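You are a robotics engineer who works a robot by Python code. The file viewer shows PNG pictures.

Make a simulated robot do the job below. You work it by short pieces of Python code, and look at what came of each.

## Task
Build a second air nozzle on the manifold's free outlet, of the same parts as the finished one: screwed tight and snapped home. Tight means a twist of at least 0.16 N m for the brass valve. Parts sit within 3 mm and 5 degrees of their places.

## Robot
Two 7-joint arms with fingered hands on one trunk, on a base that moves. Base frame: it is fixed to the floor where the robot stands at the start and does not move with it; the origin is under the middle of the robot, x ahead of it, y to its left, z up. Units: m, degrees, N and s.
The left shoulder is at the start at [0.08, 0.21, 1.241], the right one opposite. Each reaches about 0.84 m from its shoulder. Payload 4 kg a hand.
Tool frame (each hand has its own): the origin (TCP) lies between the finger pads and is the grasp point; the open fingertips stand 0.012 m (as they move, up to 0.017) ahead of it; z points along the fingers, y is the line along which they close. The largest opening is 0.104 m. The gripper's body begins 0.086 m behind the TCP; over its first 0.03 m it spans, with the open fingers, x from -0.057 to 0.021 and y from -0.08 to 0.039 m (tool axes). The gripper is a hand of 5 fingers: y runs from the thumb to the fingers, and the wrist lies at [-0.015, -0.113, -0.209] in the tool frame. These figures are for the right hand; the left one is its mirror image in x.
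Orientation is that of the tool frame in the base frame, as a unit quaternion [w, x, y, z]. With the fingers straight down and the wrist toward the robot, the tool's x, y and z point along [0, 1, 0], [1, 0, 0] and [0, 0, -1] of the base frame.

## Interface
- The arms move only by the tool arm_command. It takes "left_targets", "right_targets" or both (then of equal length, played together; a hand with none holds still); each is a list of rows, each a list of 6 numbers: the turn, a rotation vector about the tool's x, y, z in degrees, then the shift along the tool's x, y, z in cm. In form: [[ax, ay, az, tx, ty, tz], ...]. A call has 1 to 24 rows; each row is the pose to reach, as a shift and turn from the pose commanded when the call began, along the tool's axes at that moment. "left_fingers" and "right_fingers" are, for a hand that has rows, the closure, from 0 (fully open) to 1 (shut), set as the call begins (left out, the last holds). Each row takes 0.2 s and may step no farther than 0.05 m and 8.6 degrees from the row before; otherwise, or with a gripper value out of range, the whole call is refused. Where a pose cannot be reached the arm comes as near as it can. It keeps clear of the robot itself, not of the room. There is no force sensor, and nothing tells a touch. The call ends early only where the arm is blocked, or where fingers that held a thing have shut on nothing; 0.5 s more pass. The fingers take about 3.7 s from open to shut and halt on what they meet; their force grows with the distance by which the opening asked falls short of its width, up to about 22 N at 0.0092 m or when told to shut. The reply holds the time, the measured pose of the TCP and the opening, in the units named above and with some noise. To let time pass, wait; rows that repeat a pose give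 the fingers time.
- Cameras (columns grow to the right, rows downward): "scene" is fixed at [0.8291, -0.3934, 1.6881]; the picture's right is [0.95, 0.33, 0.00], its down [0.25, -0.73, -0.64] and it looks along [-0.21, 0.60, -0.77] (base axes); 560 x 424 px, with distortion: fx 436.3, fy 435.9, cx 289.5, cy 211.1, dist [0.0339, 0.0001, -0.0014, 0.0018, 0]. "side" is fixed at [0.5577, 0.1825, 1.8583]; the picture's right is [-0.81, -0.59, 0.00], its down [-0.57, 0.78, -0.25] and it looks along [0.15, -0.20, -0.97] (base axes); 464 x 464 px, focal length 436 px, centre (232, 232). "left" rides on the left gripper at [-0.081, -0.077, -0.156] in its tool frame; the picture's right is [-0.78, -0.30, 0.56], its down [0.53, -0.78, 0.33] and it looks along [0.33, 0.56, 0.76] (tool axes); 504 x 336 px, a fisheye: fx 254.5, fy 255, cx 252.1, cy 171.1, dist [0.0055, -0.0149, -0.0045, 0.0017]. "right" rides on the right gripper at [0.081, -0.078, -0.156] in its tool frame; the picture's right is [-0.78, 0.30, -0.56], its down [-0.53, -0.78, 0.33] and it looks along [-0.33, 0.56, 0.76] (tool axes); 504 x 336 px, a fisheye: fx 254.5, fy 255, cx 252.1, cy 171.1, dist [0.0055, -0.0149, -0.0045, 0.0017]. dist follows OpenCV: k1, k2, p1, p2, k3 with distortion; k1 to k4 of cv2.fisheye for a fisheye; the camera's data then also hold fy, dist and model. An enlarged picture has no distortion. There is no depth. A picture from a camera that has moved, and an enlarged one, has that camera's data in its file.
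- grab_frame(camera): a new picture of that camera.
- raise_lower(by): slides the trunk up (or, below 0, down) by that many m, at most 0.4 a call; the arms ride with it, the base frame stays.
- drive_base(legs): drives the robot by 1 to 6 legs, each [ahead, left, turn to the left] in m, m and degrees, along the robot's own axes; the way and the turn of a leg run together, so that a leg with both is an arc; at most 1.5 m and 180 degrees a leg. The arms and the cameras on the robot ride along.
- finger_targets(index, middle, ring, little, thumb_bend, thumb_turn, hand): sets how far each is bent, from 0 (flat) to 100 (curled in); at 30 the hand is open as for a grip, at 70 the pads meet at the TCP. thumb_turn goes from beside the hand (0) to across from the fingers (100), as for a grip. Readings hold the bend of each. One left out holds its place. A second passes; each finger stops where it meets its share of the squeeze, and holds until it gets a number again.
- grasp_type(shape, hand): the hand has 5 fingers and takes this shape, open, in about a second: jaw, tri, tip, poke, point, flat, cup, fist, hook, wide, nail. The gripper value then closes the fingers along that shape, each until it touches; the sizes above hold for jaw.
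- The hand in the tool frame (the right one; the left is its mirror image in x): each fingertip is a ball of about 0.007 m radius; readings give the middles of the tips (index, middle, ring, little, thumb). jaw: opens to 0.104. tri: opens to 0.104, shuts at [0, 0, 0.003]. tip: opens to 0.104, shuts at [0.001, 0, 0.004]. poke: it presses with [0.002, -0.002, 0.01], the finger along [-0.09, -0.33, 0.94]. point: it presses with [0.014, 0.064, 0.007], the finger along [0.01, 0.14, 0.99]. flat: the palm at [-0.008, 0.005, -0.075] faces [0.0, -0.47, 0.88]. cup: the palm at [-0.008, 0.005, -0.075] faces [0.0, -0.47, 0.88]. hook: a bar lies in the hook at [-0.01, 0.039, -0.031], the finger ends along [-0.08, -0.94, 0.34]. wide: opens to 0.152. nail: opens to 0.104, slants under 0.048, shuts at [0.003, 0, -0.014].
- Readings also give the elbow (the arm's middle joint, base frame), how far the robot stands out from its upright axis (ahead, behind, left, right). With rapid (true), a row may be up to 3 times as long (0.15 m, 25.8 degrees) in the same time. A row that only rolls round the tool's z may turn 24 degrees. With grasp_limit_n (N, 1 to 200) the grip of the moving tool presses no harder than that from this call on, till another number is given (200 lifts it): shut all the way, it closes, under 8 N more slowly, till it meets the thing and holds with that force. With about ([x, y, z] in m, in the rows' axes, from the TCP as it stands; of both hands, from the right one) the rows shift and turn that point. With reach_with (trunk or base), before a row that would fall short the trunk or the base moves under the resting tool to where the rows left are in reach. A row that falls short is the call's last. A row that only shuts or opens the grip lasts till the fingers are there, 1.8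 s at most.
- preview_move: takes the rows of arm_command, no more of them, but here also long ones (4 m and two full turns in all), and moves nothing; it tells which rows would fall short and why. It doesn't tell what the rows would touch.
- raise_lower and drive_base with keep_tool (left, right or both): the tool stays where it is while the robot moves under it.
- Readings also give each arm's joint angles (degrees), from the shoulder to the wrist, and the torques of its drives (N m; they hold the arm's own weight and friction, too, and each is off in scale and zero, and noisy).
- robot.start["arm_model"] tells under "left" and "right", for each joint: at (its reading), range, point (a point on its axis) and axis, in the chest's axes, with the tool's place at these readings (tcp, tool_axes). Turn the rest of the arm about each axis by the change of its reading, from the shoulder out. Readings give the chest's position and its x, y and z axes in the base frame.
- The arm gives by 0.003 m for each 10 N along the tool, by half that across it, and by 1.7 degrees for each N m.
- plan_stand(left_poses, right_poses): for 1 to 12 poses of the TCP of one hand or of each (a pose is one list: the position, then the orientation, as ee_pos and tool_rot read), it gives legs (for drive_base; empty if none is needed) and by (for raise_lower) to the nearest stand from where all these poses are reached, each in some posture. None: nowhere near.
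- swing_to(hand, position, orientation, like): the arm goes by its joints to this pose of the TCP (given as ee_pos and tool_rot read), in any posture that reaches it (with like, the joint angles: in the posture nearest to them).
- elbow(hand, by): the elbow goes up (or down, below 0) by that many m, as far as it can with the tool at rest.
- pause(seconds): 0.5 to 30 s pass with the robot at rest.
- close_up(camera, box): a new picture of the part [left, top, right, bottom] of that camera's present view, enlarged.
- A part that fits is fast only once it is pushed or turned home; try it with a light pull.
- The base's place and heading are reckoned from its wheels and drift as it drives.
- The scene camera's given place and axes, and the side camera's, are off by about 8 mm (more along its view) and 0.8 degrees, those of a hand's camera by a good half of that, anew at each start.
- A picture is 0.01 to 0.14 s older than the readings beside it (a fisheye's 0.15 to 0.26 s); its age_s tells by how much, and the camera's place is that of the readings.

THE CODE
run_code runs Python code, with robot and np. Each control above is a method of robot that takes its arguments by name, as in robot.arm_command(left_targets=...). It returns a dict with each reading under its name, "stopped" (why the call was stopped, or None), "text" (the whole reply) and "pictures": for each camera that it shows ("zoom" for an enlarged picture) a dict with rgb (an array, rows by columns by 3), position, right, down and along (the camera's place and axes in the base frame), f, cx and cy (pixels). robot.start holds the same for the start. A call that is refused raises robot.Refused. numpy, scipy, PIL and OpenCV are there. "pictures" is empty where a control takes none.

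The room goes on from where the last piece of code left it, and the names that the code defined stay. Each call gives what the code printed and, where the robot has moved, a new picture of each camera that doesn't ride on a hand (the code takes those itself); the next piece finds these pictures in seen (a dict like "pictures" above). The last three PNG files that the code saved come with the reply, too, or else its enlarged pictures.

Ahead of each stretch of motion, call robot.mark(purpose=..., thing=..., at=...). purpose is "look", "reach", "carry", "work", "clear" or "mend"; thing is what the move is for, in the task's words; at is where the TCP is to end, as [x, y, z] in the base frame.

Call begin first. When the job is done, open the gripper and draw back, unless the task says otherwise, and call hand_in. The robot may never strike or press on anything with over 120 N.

Request:
begin()

```text
The code runs in /workdir/runs/start0.
t: 0.0
left_ee_pos: [0.4425, 0.219, 1.2694]
left_tool_rot: [-0.001, 0.707, 0.707, 0.0]
left_opening: 0.104
left_shape: jaw
left_bend: [30.0, 30.0, 30.0, 30.0, 30.0, 97.0]
left_fingertips: [[-0.006, 0.0579, 0.0032], [0.0115, 0.0594, 0.0045], [0.0281, 0.0607, -0.0001], [0.0426, 0.0569, -0.0188], [-0.0003, -0.0586, 0.0019]]
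left_joint angles: [48.3, 98.8, -39.0, 102.6, 78.1, -115.4, 46.5]
left_joint torques: [1.04, 10.24, 3.44, -1.23, -0.79, 0.5, 0.0]
left_elbow: [0.2693, 0.4392, 1.2682]
right_ee_pos: [0.4628, -0.17, 1.2139]
right_tool_rot: [0.0, 0.707, 0.708, -0.002]
right_opening: 0.1035
right_shape: jaw
right_bend: [30.0, 30.0, 30.0, 30.0, 30.0, 97.0]
right_fingertips: [[0.0064, 0.0576, 0.0022], [-0.0113, 0.059, 0.0043], [-0.0284, 0.0587, 0.0004], [-0.0427, 0.057, -0.0185], [0.0003, -0.0595, 0.0015]]
right_joint angles: [-44.8, 86.3, 41.0, 107.1, -65.9, -115.4, -43.4]
right_joint torques: [0.95, 9.92, -2.62, -0.05, 0.45, 0.59, 0.0]
right_elbow: [0.2832, 0.0069, 1.2071]
trunk travel left (down, up): [-0.616, 0.224]
robot x, y, heading: [-0.0009, 0.001, -0.2]
stands out: [0.539, 0.27, 0.52, 0.3]
chest position: [0.0029, 0.0006, 1.2401]
chest axes: [[1.0, 0.0, -0.0026], [0.0, 1.0, -0.0011], [0.0026, 0.0011, 1.0]]
at 0 s; pictures: scene, side
```

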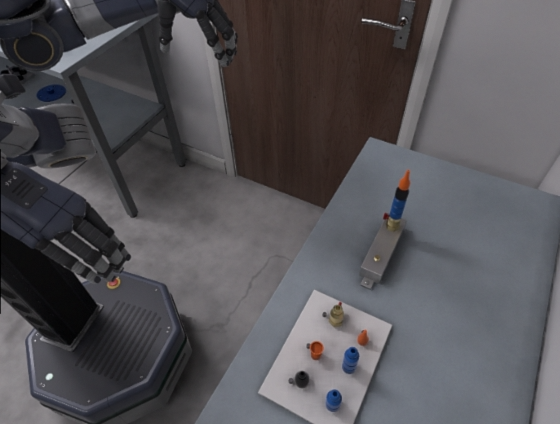

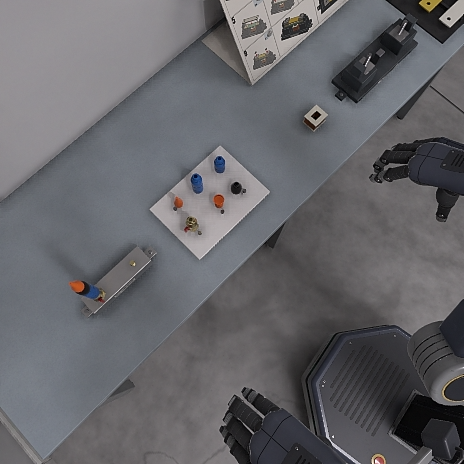

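```python
from PIL import Image
import numpy as np
def save(p,name,scale=1):
    im=Image.fromarray(p['rgb'])
    if scale!=1: im=im.resize((int(im.width*scale),int(im.height*scale)),Image.LANCZOS)
    im.save(name)
print(robot.start.keys())
for k,v in robot.start['pictures'].items(): print(k,{a:b for a,b in v.items() if a!='rgb'})
print(robot.start['arm_model'])
r=robot.close_up(camera='scene',box=[340,160,460,300]); z1=r['pictures']['zoom'];print({a:b for a,b in z1.items() if a!='rgb'}, z1['rgb'].shape)
r=robot.close_up(camera='scene',box=[270,290,400,420]); z2=r['pictures']['zoom']
r=robot.close_up(camera='side',box=[150,140,270,260]); z3=r['pictures']['zoom']
save(z1,'a.png');save(z2,'b.png');save(z3,'c.png')
```

```text
dict_keys(['stopped', 'text', 't', 'left_ee_pos', 'left_tool_rot', 'left_opening', 'left_shape', 'left_bend', 'left_fingertips', 'left_joint angles', 'left_joint torques', 'left_elbow', 'right_ee_pos', 'right_tool_rot', 'right_opening', 'right_shape', 'right_bend', 'right_fingertips', 'right_joint angles', 'right_joint torques', 'right_elbow', 'trunk travel left (down, up)', 'robot x, y, heading', 'stands out', 'chest position', 'chest axes', 'pictures', 'arm_model'])
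scene {'position': array([ 0.8291, -0.3934,  1.6881]), 'right': array([0.9453, 0.3261, 0.    ]), 'down': array([ 0.2517, -0.7296, -0.6358]), 'along': array([-0.2074,  0.6011, -0.7718]), 'f': 436.3, 'cx': 289.5, 'cy': 211.1, 'fy': 435.9, 'dist': array([ 0.0339,  0.0001, -0.0014,  0.0018,  0.    ]), 'model': 'radial', 'age_s': 0.023}
right {'position': array([ 0.3842, -0.0889,  1.3717]), 'right': array([ 0.2952, -0.7761,  0.5573]), 'down': array([-0.7777, -0.5339, -0.3316]), 'along': array([ 0.5549, -0.3356, -0.7612]), 'f': 254.5, 'cx': 252.1, 'cy': 171.1, 'fy': 255.0, 'dist': array([ 0.0055, -0.0149, -0.0045,  0.0017]), 'model': 'fisheye', 'age_s': 0.167}
left {'position': array([0.3653, 0.1374, 1.4251]), 'right': array([-0.2949, -0.7769, -0.5564]), 'down': array([-0.7777,  0.5334, -0.3327]), 'along': array([ 0.5552,  0.3346, -0.7614]), 'f': 254.5, 'cx': 252.1, 'cy': 171.1, 'fy': 255.0, 'dist': array([ 0.0055, -0.0149, -0.0045,  0.0017]), 'model': 'fisheye', 'age_s': 0.192}
side {'position': array([0.5577, 0.1825, 1.8583]), 'right': array([-0.8062, -0.5916,  0.    ]), 'down': array([-0.5732,  0.7811, -0.2478]), 'along': array([ 0.1466, -0.1998, -0.9688]), 'f': 435.6, 'cx': 232.0, 'cy': 232.0, 'age_s': 0.028}
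{'left': {'at': [48.28, 98.83, -38.97, 102.61, 78.1, -115.38, 46.52], 'range': [[-107.0, 107.0], [-66.0, 124.0], [-147.0, 147.0], [2.0, 147.0], [-164.0, 164.0], [-115.0, 115.0], [-172.0, 172.0]], 'point': [[0.0766, 0.2086, 0.0705], [0.0768, 0.2087, 0.0005], [0.1359, 0.275, 0.0146], [0.2662, 0.4401, 0.032], [0.2743, 0.3648, 0.0943], [0.3222, 0.2307, 0.2404], [0.3646, 0.2309, 0.1847]], 'axis': [[-0.0026, -0.0011, 1.0], [0.7464, -0.6655, 0.0012], [-0.6572, -0.7374, -0.1561], [0.6462, -0.4446, -0.6203], [-0.2352, 0.6572, -0.7161], [-0.5772, -0.6872, -0.4411], [-0.6057, -0.0019, 0.7957]], 'slides': [False, False, False, False, False, False, False], 'tcp': [0.4367, 0.2162, 0.0317], 'tool_axes': [[-0.0002, 1.0, 0.0023], [1.0, 0.0002, 0.0049], [0.0049, 0.0023, -1.0]]}, 'right': {'at': [-44.75, 86.34, 41.04, 107.14, -65.94, -115.4, -43.36], 'range': [[-107.0, 107.0], [-66.0, 124.0], [-147.0, 147.0], [2.0, 147.0], [-164.0, 164.0], [-115.0, 115.0], [-172.0, 172.0]], 'point': [[0.0766, -0.2114, 0.0701], [0.0768, -0.2113, 0.0001], [0.1406, -0.1481, -0.0054], [0.2796, 0.0081, -0.0334], [0.2884, -0.0624, 0.0342], [0.3422, -0.1891, 0.1848], [0.3845, -0.189, 0.1291]], 'axis': [[0.0026, 0.0011, -1.0], [0.704, -0.7102, 0.0011], [0.7089, 0.7027, -0.0612], [0.503, -0.5644, -0.6545], [0.2635, -0.6211, 0.7381], [-0.5466, -0.7266, -0.4163], [0.605, 0.0011, -0.7963]], 'slides': [False, False, False, False, False, False, False], 'tcp': [0.4565, -0.1738, -0.024], 'tool_axes': [[-0.0002, 1.0, 0.0013], [1.0, 0.0002, 0.0039], [0.0039, 0.0013, -1.0]]}}
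{'position': array([ 0.8291, -0.3934,  1.6881]), 'right': array([0.9453, 0.3261, 0.    ]), 'down': array([ 0.2517, -0.7296, -0.6358]), 'along': array([-0.2074,  0.6011, -0.7718]), 'f': 1309.5, 'cx': -49.7, 'cy': 153.1, 'age_s': 0.023} (420, 560, 3)
at 0 s; pictures: a.png, b.png, c.png
```

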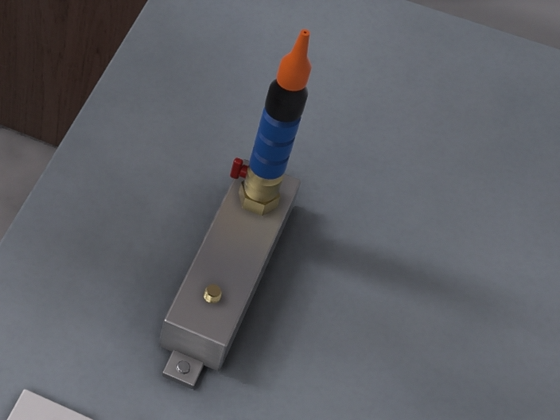

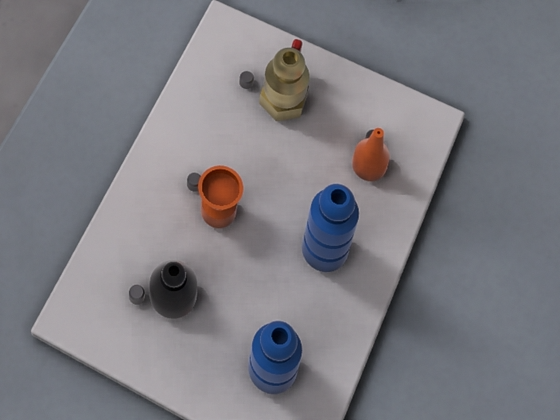

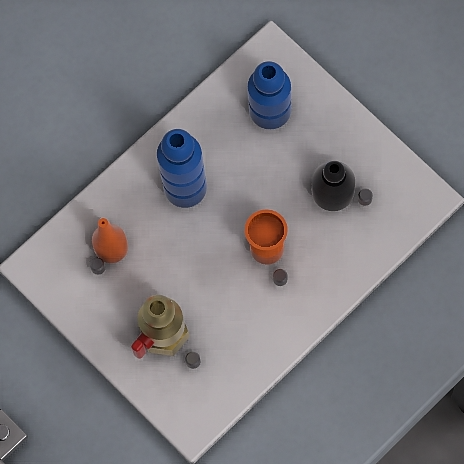

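```python
def zoom(cam,box):
    return robot.close_up(camera=cam,box=box)['pictures']['zoom']
Z={}
Z['sc_fin']=zoom('scene',[355,165,445,240])
Z['sd_fin']=zoom('side',[60,255,138,333])
Z['sd_out']=zoom('side',[90,230,168,308])
for k in Z: print(k,Z[k]['f'],Z[k]['cx'],Z[k]['cy'],Z[k]['rgb'].shape)
save(Z['sc_fin'],'a.png',2);save(Z['sd_fin'],'b.png',2);save(Z['sd_out'],'c.png',2)
```

```text
sc_fin 2445.6 -336.4 257.7 (420, 560, 3)
sd_fin 2591.1 1023.2 -136.8 (464, 464, 3)
sd_out 2591.1 844.7 11.9 (464, 464, 3)
at 0 s; pictures: a.png, b.png, c.png
```

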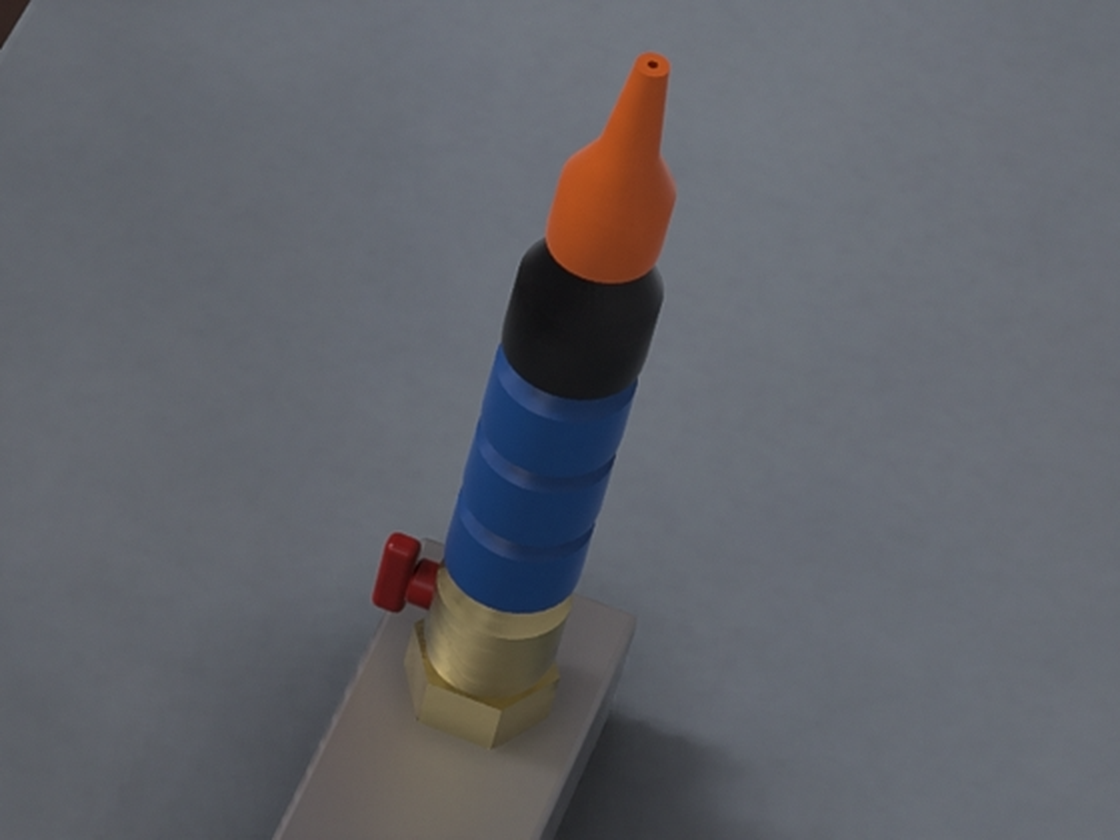

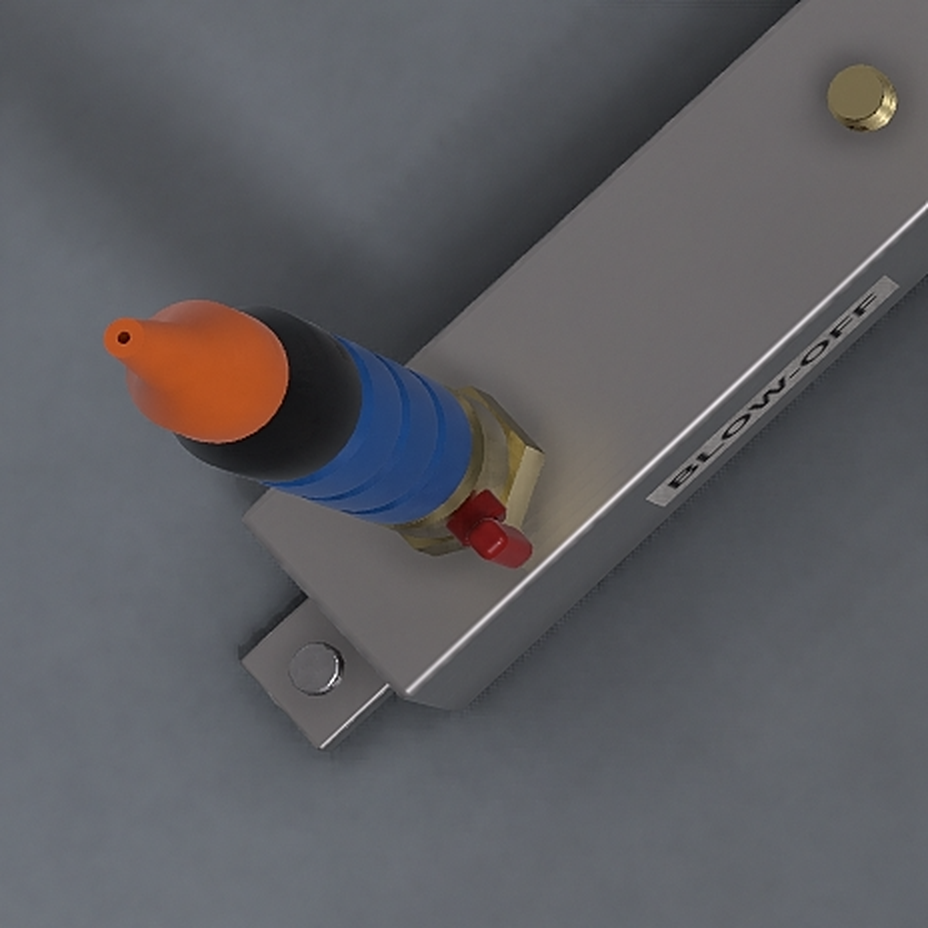

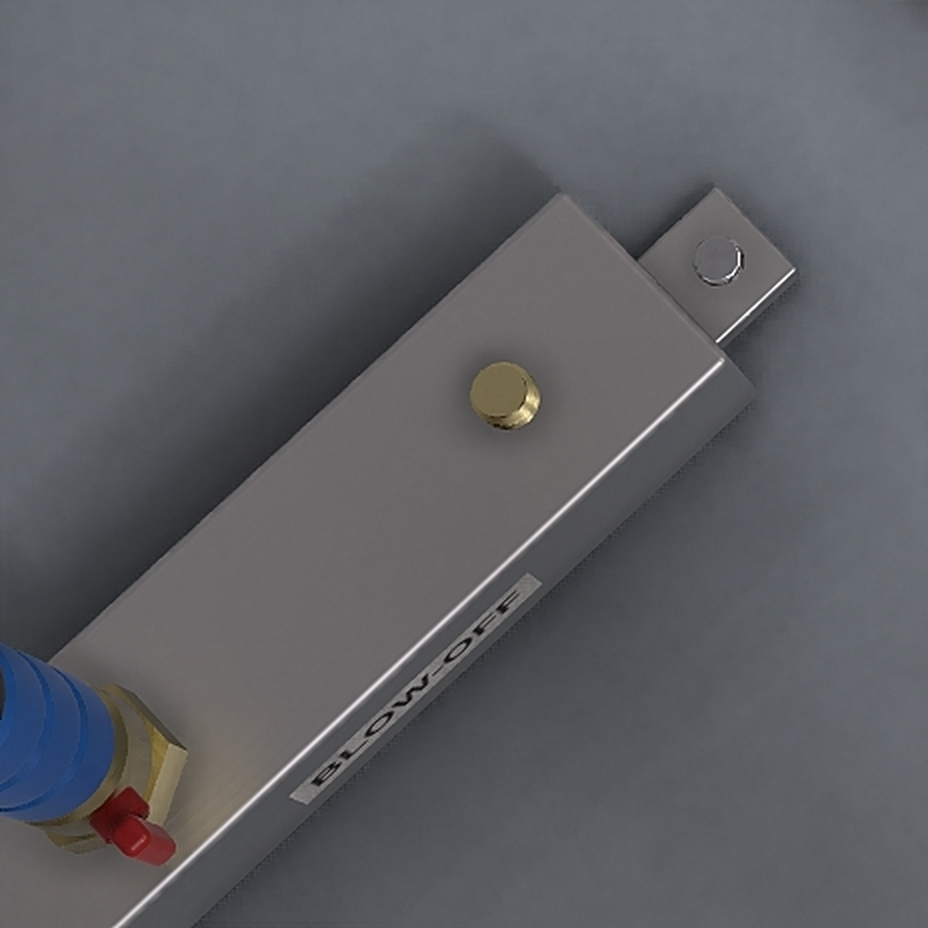

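```python
Z['sc_v']=zoom('scene',[300,290,393,360])
Z['sc_b']=zoom('scene',[280,340,373,415])
Z['sd_v']=zoom('side',[160,168,238,246])
Z['sd_b']=zoom('side',[180,145,258,223])
Z['sc_out']=zoom('scene',[335,225,428,295])
for k in Z: print(k,Z[k]['f'],Z[k]['cx'],Z[k]['cy'],Z[k]['rgb'].shape)
save(Z['sc_v'],'a.png',2);save(Z['sc_b'],'b.png',2);save(Z['sd_v'],'c.png',2)
```

```text
sc_fin 2445.6 -336.4 257.7 (420, 560, 3)
sd_fin 2591.1 1023.2 -136.8 (464, 464, 3)
sd_out 2591.1 844.7 11.9 (464, 464, 3)
sc_v 2622.0 -61.2 -473.3 (420, 560, 3)
sc_b 2461.7 72.7 -725.5 (420, 560, 3)
sd_v 2591.1 428.3 380.7 (464, 464, 3)
sd_b 2591.1 309.3 517.5 (464, 464, 3)
sc_out 2619.0 -270.1 -83.5 (420, 560, 3)
at 0 s; pictures: a.png, b.png, c.png
```

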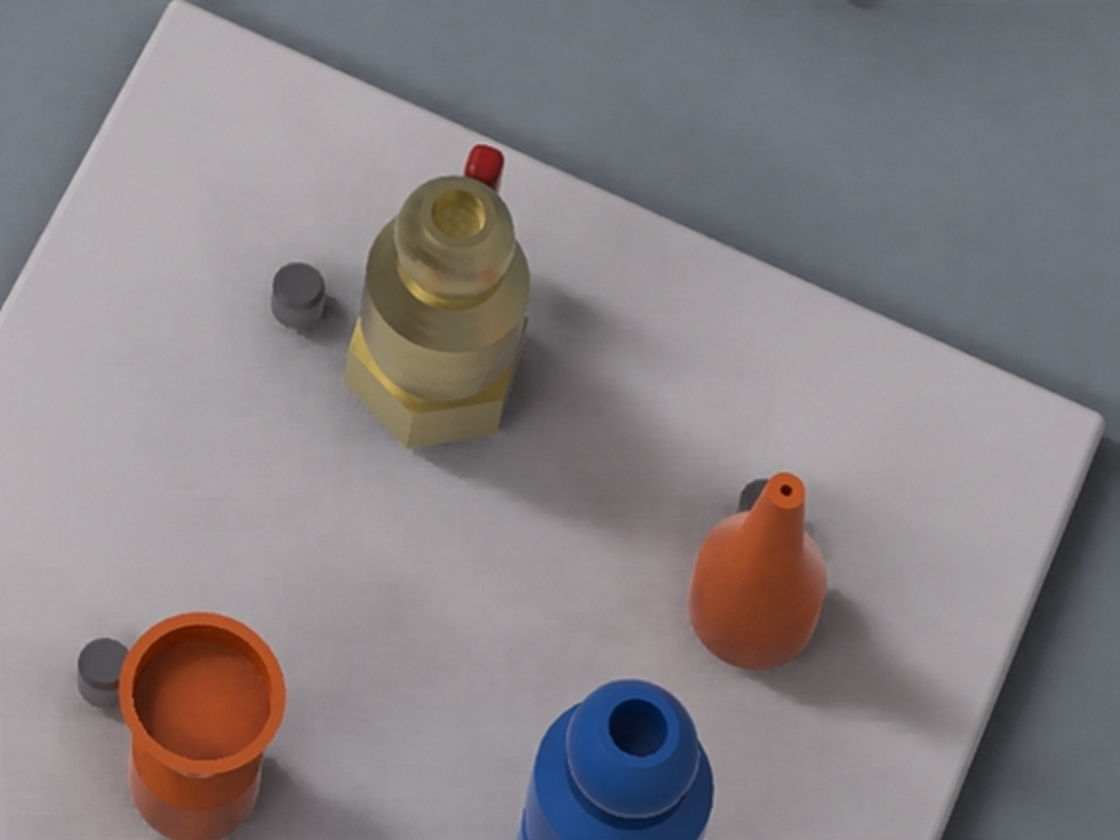

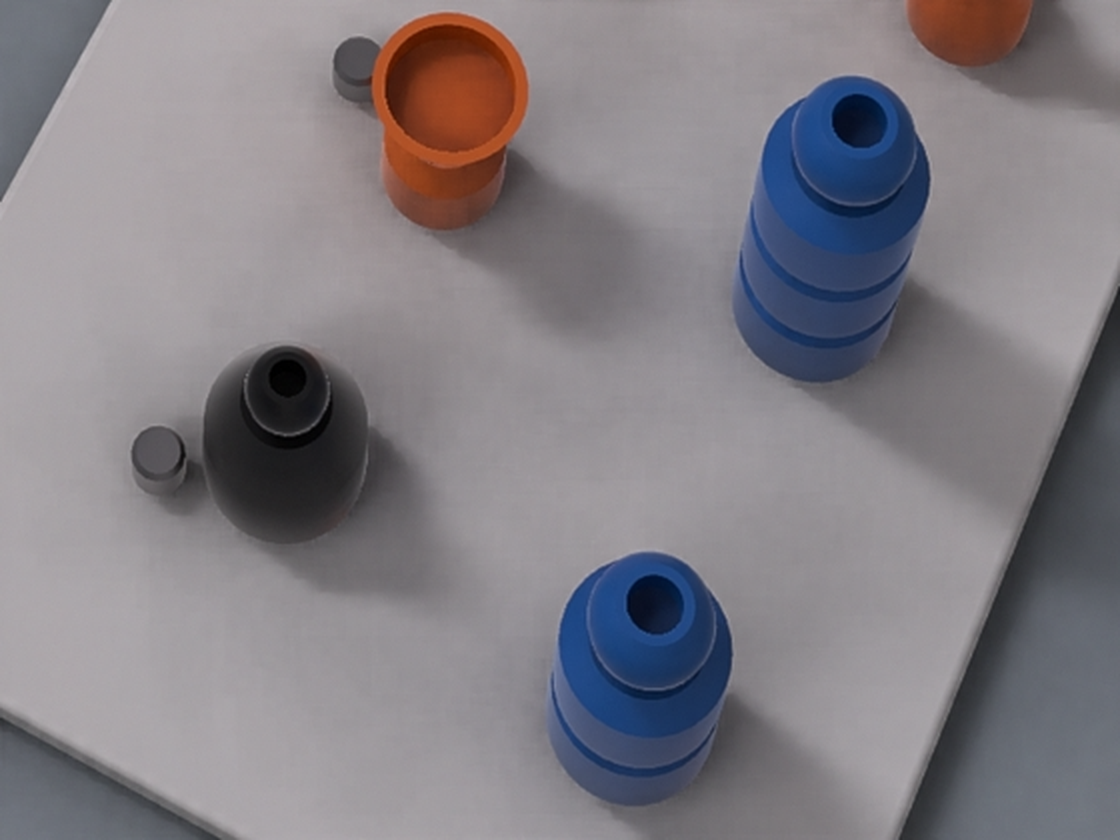

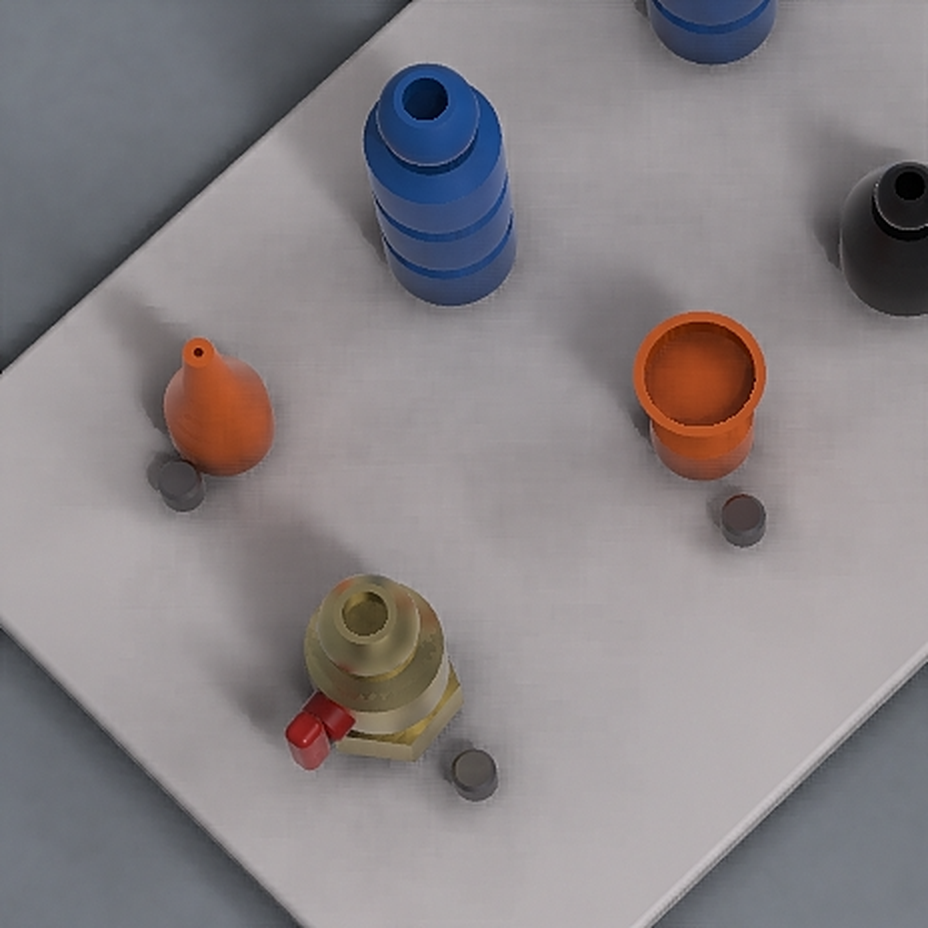

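```python
save(Z['sd_b'],'a.png',2);save(Z['sc_out'],'b.png',2)
im=np.vstack([robot.start['pictures']['left']['rgb'],robot.start['pictures']['right']['rgb']])
Image.fromarray(im).resize((1008,1344),Image.LANCZOS).save('c.png')
```

```text
at 0 s; pictures: a.png, b.png, c.png
```

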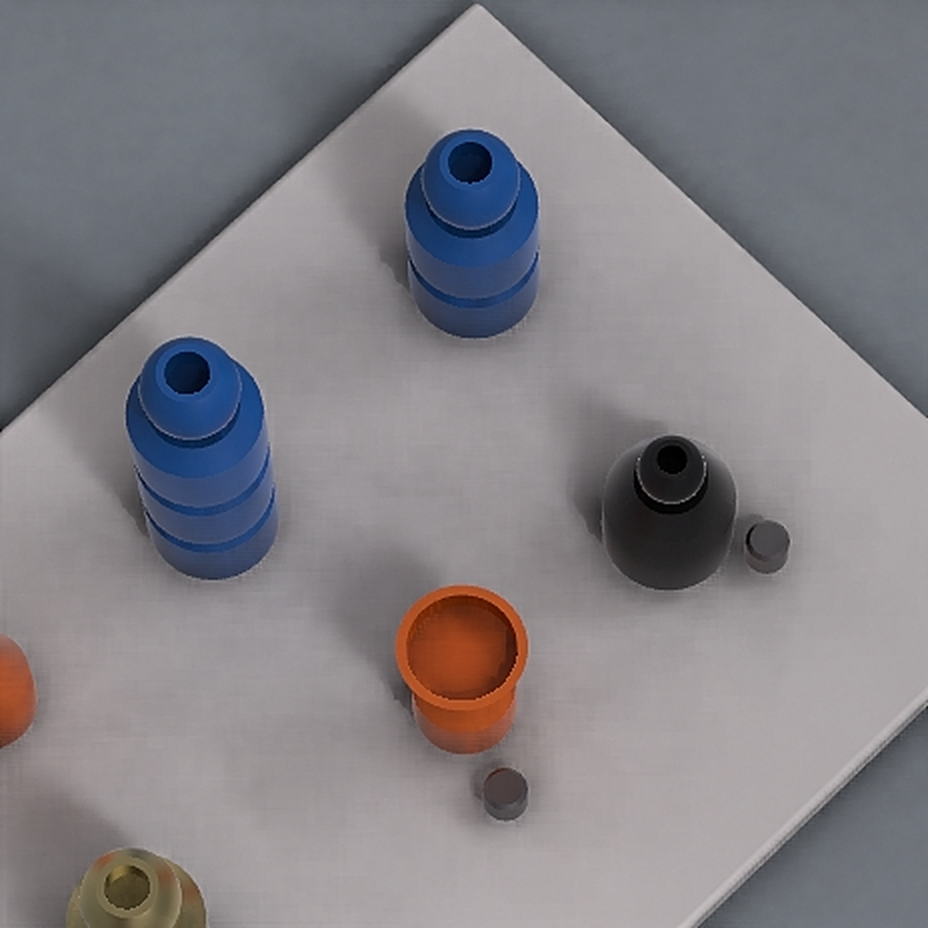

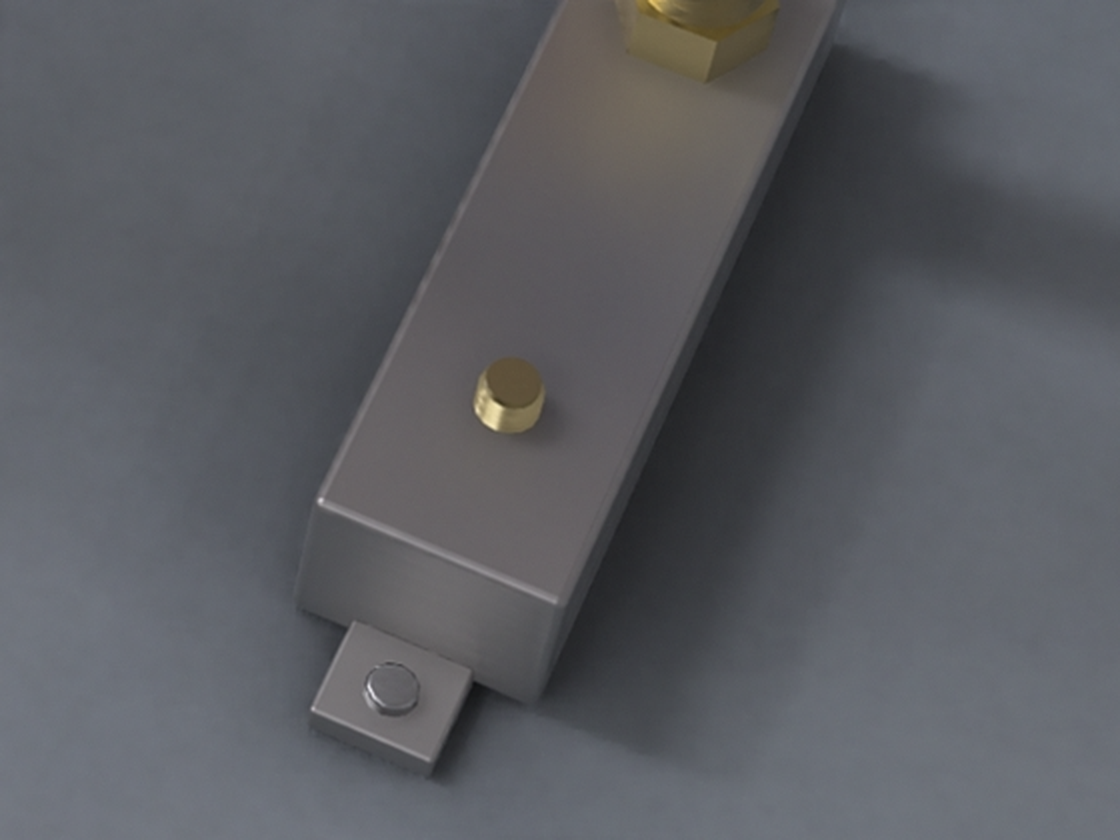

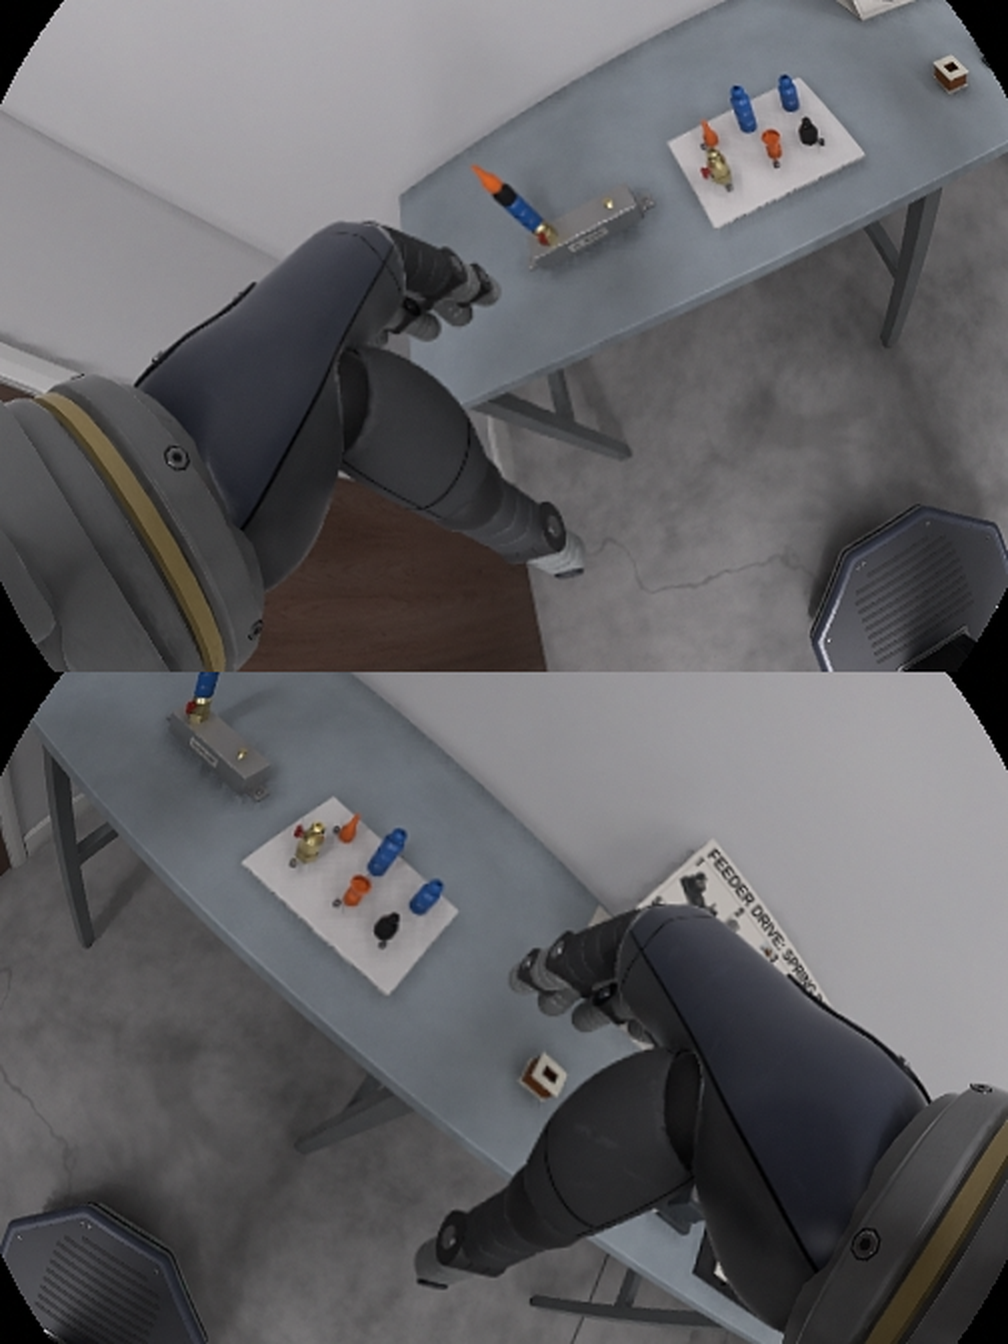

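```python
Z['l_tray']=zoom('left',[335,30,435,110])
Z['l_man']=zoom('left',[228,72,338,142])
Z['r_tray']=zoom('right',[120,60,240,150])
Z['r_man']=zoom('right',[70,0,170,70])
for k in ['l_tray','l_man','r_tray','r_man']: print(k,{a:b for a,b in Z[k].items() if a!='rgb'},Z[k]['rgb'].shape)
save(Z['l_tray'],'a.png',2);save(Z['l_man'],'b.png',2);save(Z['r_tray'],'c.png',2)
```

```text
l_tray {'position': array([0.3653, 0.1374, 1.4251]), 'right': array([-0.2949, -0.7769, -0.5564]), 'down': array([-0.7777,  0.5334, -0.3327]), 'along': array([ 0.5552,  0.3346, -0.7614]), 'f': 737.3, 'cx': -254.1, 'cy': 637.0, 'age_s': 0.192} (504, 504, 3)
l_man {'position': array([0.3653, 0.1374, 1.4251]), 'right': array([-0.2949, -0.7769, -0.5564]), 'down': array([-0.7777,  0.5334, -0.3327]), 'along': array([ 0.5552,  0.3346, -0.7614]), 'f': 1070.8, 'cx': 106.9, 'cy': 541.9, 'age_s': 0.192} (504, 504, 3)
r_tray {'position': array([ 0.3842, -0.0889,  1.3717]), 'right': array([ 0.2952, -0.7761,  0.5573]), 'down': array([-0.7777, -0.5339, -0.3316]), 'along': array([ 0.5549, -0.3356, -0.7612]), 'f': 884.8, 'cx': 546.2, 'cy': 517.7, 'age_s': 0.167} (504, 504, 3)
r_man {'position': array([ 0.3842, -0.0889,  1.3717]), 'right': array([ 0.2952, -0.7761,  0.5573]), 'down': array([-0.7777, -0.5339, -0.3316]), 'along': array([ 0.5549, -0.3356, -0.7612]), 'f': 659.7, 'cx': 737.1, 'cy': 741.0, 'age_s': 0.167} (504, 504, 3)
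at 0 s; pictures: a.png, b.png, c.png
```

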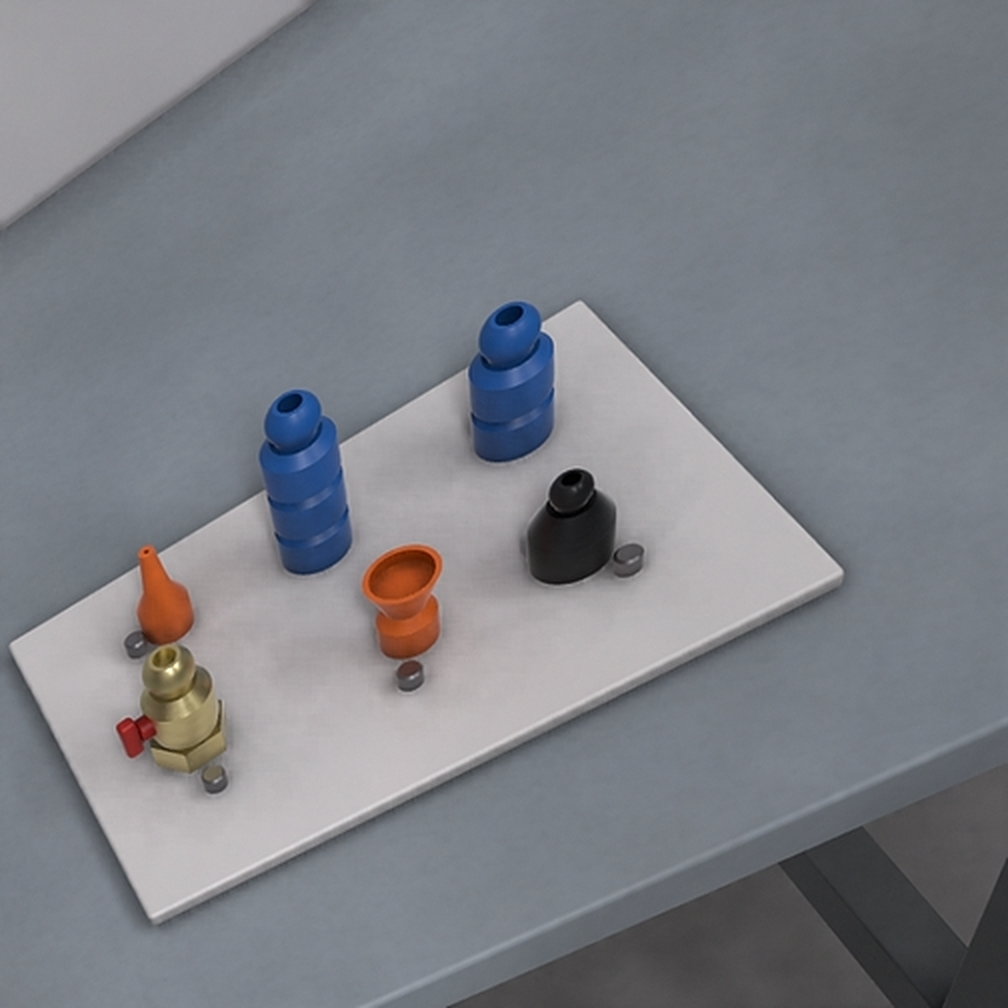

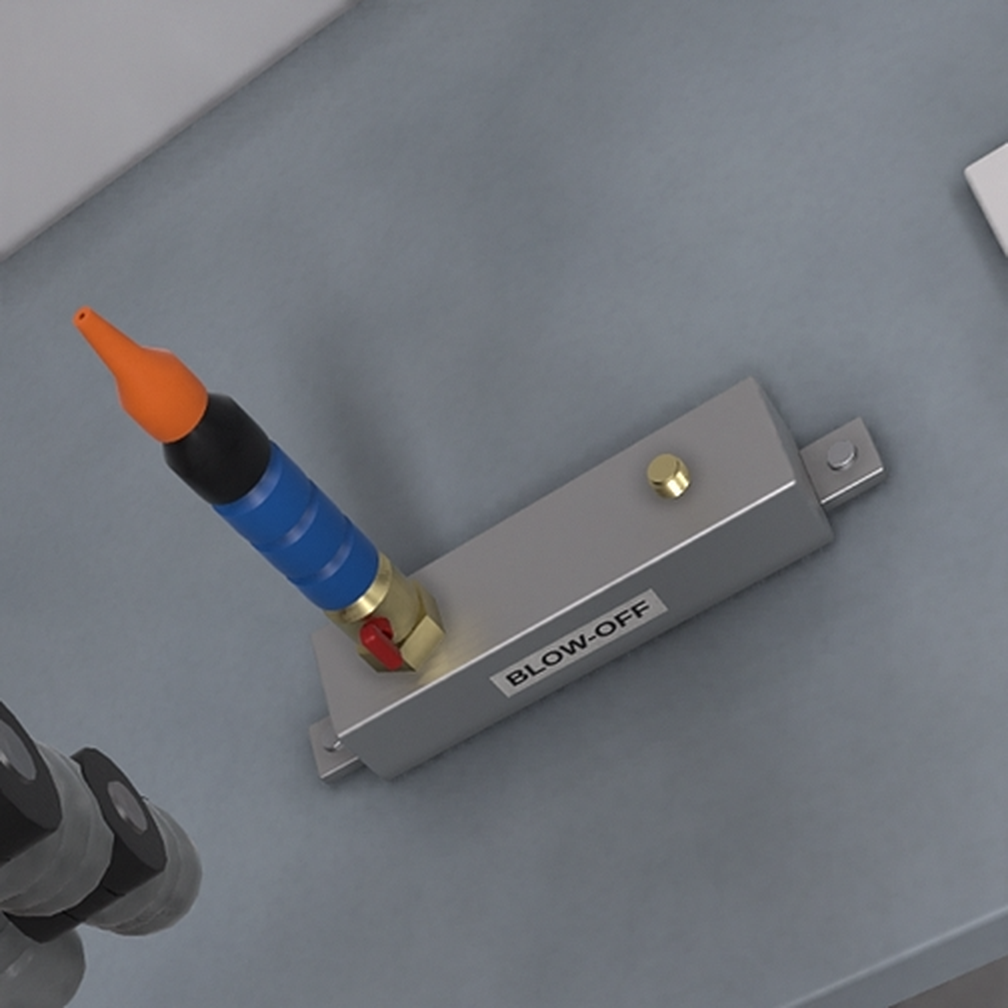

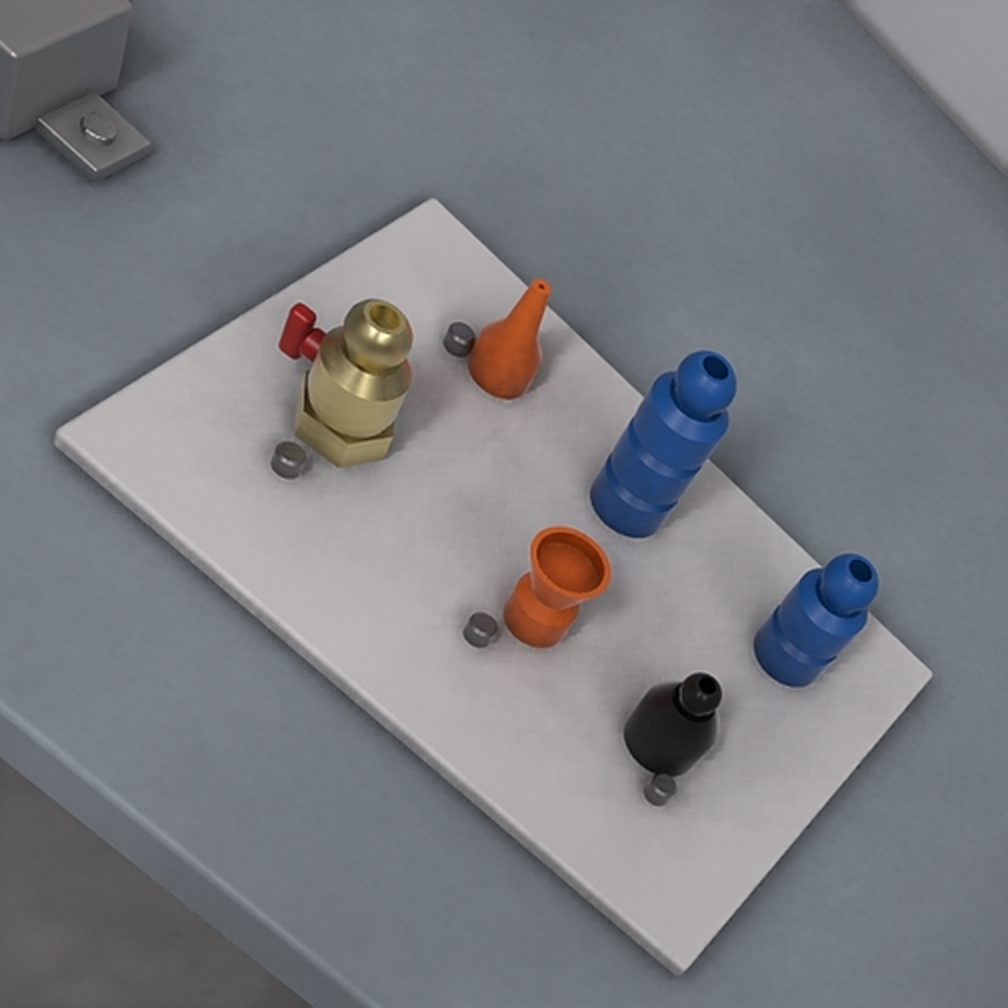

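```python
from scipy.spatial.transform import Rotation as Rot
from scipy.optimize import least_squares
np.set_printoptions(precision=4,suppress=True,linewidth=160)
OBS={
'sc_fin':dict(fin=(652,64)),
'sd_fin':dict(fin=(123,337),stud=(856,92),mNL=(408,693)),
'sd_out':dict(stud=(499,390),bolt=(717,259),mNR=(722,360),mFR=(562,195),ear=(796,270)),
'sc_v':dict(valve=(459,213),tip=(786,490),hose=(638,727),flare=(203,692),pv=(298,286),pf=(104,662),B=(1103,418)),
'sc_b':dict(hose=(859,121),short=(655,604),red=(287,377),flare=(450,89),pr=(158,452),pf=(358,60)),
'sd_v':dict(hose=(425,98),tip=(198,352),valve=(365,612),flare=(700,373),pv=(474,770),pf=(743,515),pt=(180,480),red=(909,183)),
'sd_b':dict(short=(470,162),hose=(186,372),red=(672,459),flare=(462,648),pr=(768,541),pf=(505,789),C=(477,3)),
'sc_out':dict(stud=(513,381),bolt=(392,686),mNR=(322,501),mFR=(556,601),ear=(313,711)),
'l_tray':dict(valve=(165,657),tip=(147,551),hose=(289,402),short=(510,315),red=(572,478),flare=(403,572),pv=(214,774),pf=(410,670),pr=(629,554),pt=(135,640),A=(155,917),B=(10,648),C=(580,301),D=(843,573)),
'l_man':dict(fin=(81,316),stud=(666,468),bolt=(840,453),mNR=(795,483),mFR=(751,378),mNL=(340,741),ear=(884,470)),
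'r_tray':dict(valve=(385,317),tip=(542,287),hose=(715,366),short=(861,570),red=(707,686),flare=(571,564),pv=(290,454),pf=(482,624),pr=(662,784),pt=(460,333),A=(56,436),B=(434,199),C=(932,674),D=(682,968),bolt=(99,126)),
}
camof=lambda k:{'sc':'scene','sd':'side','l':'left','r':'right'}[k.split('_')[0]]
cams=['scene','side','left','right']
names=sorted({n for v in OBS.values() for n in v})
def camR(p):
    M=np.array([p['right'],p['down'],p['along']]).T
    U,S,Vt=np.linalg.svd(M); return U@Vt
def campose(p,c=None):
    R=camR(p); t=np.array(p['position'],float)
    if c is not None:
        t=t+R@c[:3]; R=R@Rot.from_rotvec(c[3:]).as_matrix()
    return R,t
def proj(p,X,c=None,s=2):
    R,t=campose(p,c); Y=(np.atleast_2d(X)-t)@R
    return np.squeeze(np.stack([p['f']*Y[:,0]/Y[:,2]+p['cx'],p['f']*Y[:,1]/Y[:,2]+p['cy']],1))*s
def ray(p,uv,c=None,s=2):
    R,t=campose(p,c); d=R@np.array([(uv[0]/s-p['cx'])/p['f'],(uv[1]/s-p['cy'])/p['f'],1]); return t,d/np.linalg.norm(d)
def tri(rays):
    A=sum(np.eye(3)-np.outer(d,d) for t,d in rays); b=sum((np.eye(3)-np.outer(d,d))@t for t,d in rays); return np.linalg.solve(A,b)
def onz(p,uv,z,c=None,s=2):
    t,d=ray(p,uv,c,s); return t+d*(z-t[2])/d[2]
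X0=np.array([tri([ray(Z[k],v[n]) for k,v in OBS.items() if n in v]) for n in names])
sig={'scene':[.005,.005,.008]+[np.radians(.5)]*3,'side':[.005,.005,.008]+[np.radians(.5)]*3,'left':[.003,.003,.004]+[np.radians(.3)]*3,'right':[.003,.003,.004]+[np.radians(.3)]*3}
def res(x):
    C=dict(zip(cams,x[:24].reshape(4,6))); X=dict(zip(names,x[24:].reshape(-1,3)))
    r=[(proj(Z[k],X[n],C[camof(k)])-np.array(uv))/1.0 for k,v in OBS.items() for n,uv in v.items()]
    r+=[C[c]/np.array(sig[c]) for c in cams]
    return np.concatenate(r)
s=least_squares(res,np.concatenate([np.zeros(24),X0.ravel()]),x_scale=0.001)
C=dict(zip(cams,s.x[:24].reshape(4,6))); X=dict(zip(names,s.x[24:].reshape(-1,3)))
print(np.sqrt(np.mean(s.fun[:-24]**2)),np.abs(s.fun[:-24]).max())
for c in cams: print(c,C[c][:3]*1000,np.degrees(C[c][3:]))
cov=np.linalg.inv(s.jac.T@s.jac); sd=np.sqrt(np.diag(cov))[24:].reshape(-1,3)
for n,e in zip(names,sd): print(n,X[n],e)
```

```text
0.6553478083809015 2.41223573447769
scene [-2.5844 -1.6026  2.046 ] [-0.0037  0.1651  0.5743]
side [ 3.3649 -1.171   4.3776] [0.4871 0.4723 0.3167]
left [-3.3318  4.0251 -3.9067] [-0.4387 -0.1846  0.0983]
right [ 2.9013 -1.6872  9.3819] [ 0.1455  0.2426 -0.0523]
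A [0.7248 0.0591 0.8673] [0.0038 0.0028 0.0056]
B [0.8959 0.033  0.8661] [0.0049 0.003  0.0058]
C [ 0.8585 -0.2003  0.8656] [0.0047 0.0035 0.0058]
D [ 0.6893 -0.1723  0.8649] [0.0037 0.0032 0.0057]
bolt [0.8293 0.1123 0.8684] [0.0045 0.003  0.0057]
ear [0.8167 0.1049 0.8646] [0.0044 0.003  0.0058]
fin [0.8514 0.2553 1.0756] [0.0044 0.0033 0.0042]
flare [ 0.7691 -0.0746  0.9026] [0.004  0.0029 0.0053]
hose [ 0.8336 -0.0768  0.9453] [0.0043 0.0029 0.0049]
mFR [0.853  0.1216 0.8952] [0.0046 0.003  0.0055]
mNL [0.8355 0.2922 0.8928] [0.0046 0.0038 0.0057]
mNR [0.8093 0.1289 0.8943] [0.0043 0.003  0.0055]
pf [ 0.7508 -0.0632  0.8743] [0.0039 0.0029 0.0056]
pr [ 0.739  -0.1363  0.8737] [0.0039 0.0031 0.0056]
pt [ 0.8453 -0.0033  0.8748] [0.0046 0.0029 0.0057]
pv [0.7626 0.0098 0.8742] [0.004  0.0028 0.0056]
red [ 0.7581 -0.129   0.9059] [0.0039 0.003  0.0053]
short [ 0.8218 -0.15    0.9243] [0.0043 0.0031 0.0051]
stud [0.8365 0.1579 0.9042] [0.0045 0.0031 0.0055]
tip [ 0.8471 -0.0188  0.9132] [0.0045 0.0029 0.0053]
valve [0.7873 0.0058 0.9232] [0.0041 0.0028 0.0052]
at 0 s; pictures: none, as the robot has not moved
```

```python
import cv2
S=robot.start['pictures']
def undist(p,uv):
    K=np.array([[p['f'],0,p['cx']],[0,p.get('fy',p['f']),p['cy']],[0,0,1]])
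    pt=np.array(uv,float).reshape(1,1,2)
    if 'dist' not in p: return np.array(uv,float)
    n=(cv2.fisheye.undistortPoints(pt,K,np.array(p['dist'])) if p['model']=='fisheye' else cv2.undistortPoints(pt,K,np.array(p['dist']))).ravel()
    return np.array([n[0]*p['f']+p['cx'],n[1]*p['f']+p['cy']])
for nm,uv,z in [('table edge',(198,423),.86),('table corner',(370,138),.86),('table far',(559,197),.86),('door',(237,176),0),('door',(325,208),0),('leg',(133,216),0),('leg',(182,166),0),('base front',(191,345),.25),('base front',(165,388),.25)]:
    print(nm,onz(S['scene'],undist(S['scene'],uv),z,C['scene'],1))
for nm,uv,z in [('table corner',(42,458),.86),('table edge',(440,68),.86),('leg',(270,247),0),('leg',(132,385),0),('leg',(400,117),0),('base',(303,378),.25),('base',(338,332),.25)]:
    print(nm,onz(S['side'],uv,z,C['side'],1))
from PIL import ImageDraw
def overlay(p,c,items,crop=None,s=2,up=1):
    im=Image.fromarray(p['rgb']); im=im.resize((im.width*s*up,im.height*s*up),Image.LANCZOS); d=ImageDraw.Draw(im)
    for P,col in items:
        uv=np.atleast_2d(proj(p,P,c,s*up))
        if len(uv)==1: u,v=uv[0]; d.line([u-4,v,u+4,v],fill=col); d.line([u,v-4,u,v+4],fill=col)
        else: d.line([tuple(a) for a in uv],fill=col)
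    if crop is not None: im=im.crop([int(a*up) for a in crop])
    return im
th=np.linspace(0,2*np.pi,49)
def circ(c,r,R=np.eye(3)): return np.array(c)+np.stack([r*np.cos(th),r*np.sin(th),0*th],1)@R.T
def hexa(c,r,a,R=np.eye(3)):
    t=np.radians(a+60*np.arange(7)); return np.array(c)+np.stack([r*np.cos(t),r*np.sin(t),0*t],1)@R.T
def T(*a): return tri([ray(Z[k],uv,C[camof(k)]) for k,uv in a])
print('handle top',T(('sc_v',(485,157)),('sd_v',(303,730)),('r_tray',(301,311)),('l_tray',(125,723)))-X['valve'])
print('hex corner bottom',onz(Z['sc_v'],(410,447),.8665,C['scene'])-X['valve'],onz(Z['sc_v'],(497,432),.8665,C['scene'])-X['valve'],onz(Z['sc_v'],(346,385),.8665,C['scene'])-X['valve'])
print('fin handle top',T(('sc_fin',(402,543)),('sd_fin',(489,538)),('l_man',(370,634)))-X['fin'])
```

```text
table edge [ 0.6066 -0.2523  0.86  ]
table corner [0.7379 0.5801 0.86  ]
table far [1.2255 0.5051 0.86  ]
door [0.0333 1.0674 0.    ]
door [0.5417 0.9995 0.    ]
leg [-0.3488  0.6502  0.    ]
leg [-0.2821  1.0428  0.    ]
base front [0.3136 0.0636 0.25  ]
base front [ 0.2994 -0.0896  0.25  ]
table corner [0.7402 0.5848 0.86  ]
table edge [ 0.5235 -0.7221  0.86  ]
leg [ 0.66   -0.2691  0.    ]
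leg [0.7868 0.5258 0.    ]
leg [ 0.519  -1.1528  0.    ]
base [0.2854 0.1109 0.25  ]
base [ 0.27   -0.0942  0.25  ]
handle top [ 0.0004  0.0217 -0.0201]
hex corner bottom [ 0.0002 -0.0144 -0.0567] [ 0.0132 -0.0072 -0.0567] [-0.0128 -0.0071 -0.0567]
fin handle top [-0.0208  0.0031 -0.1448]
at 0 s; pictures: none, as the robot has not moved
```

```python
zt=0.8665
PROF={'valve':[(0.010,0.0127),(0.034,0.0127),(0.0395,0.0075),(0.049,0.009),(0.057,0.004)],
'hose':[(0,0.0125),(0.019,0.0125),(0.039,0.0125),(0.057,0.0125),(0.062,0.0075),(0.071,0.009),(0.079,0.004)],
'red':[(0,0.012),(0.016,0.012),(0.028,0.006),(0.034,0.0062),(0.0395,0.003)],
'tip':[(0,0.0105),(0.014,0.0105),(0.024,0.005),(0.0467,0.0027)]}
def items(n,base,R=np.eye(3),col=(0,255,0)):
    return [(circ(np.array(base)+R@[0,0,h],r,R),col) for h,r in PROF[n]]
def allit():
    it=[]
    for n in PROF: it+=items(n,[*X[n][:2],zt])
    it+=[(hexa([*X['valve'][:2],zt+h],0.0148,30),(255,0,0)) for h in (0,0.010)]
    return it
overlay(Z['r_tray'],C['right'],allit(),crop=(260,260,780,800),up=2).save('a.png')
overlay(Z['sc_v'],C['scene'],allit()).save('b.png')
overlay(Z['sc_b'],C['scene'],allit()).save('c.png')
```

```text
at 0 s; pictures: a.png, b.png, c.png
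```

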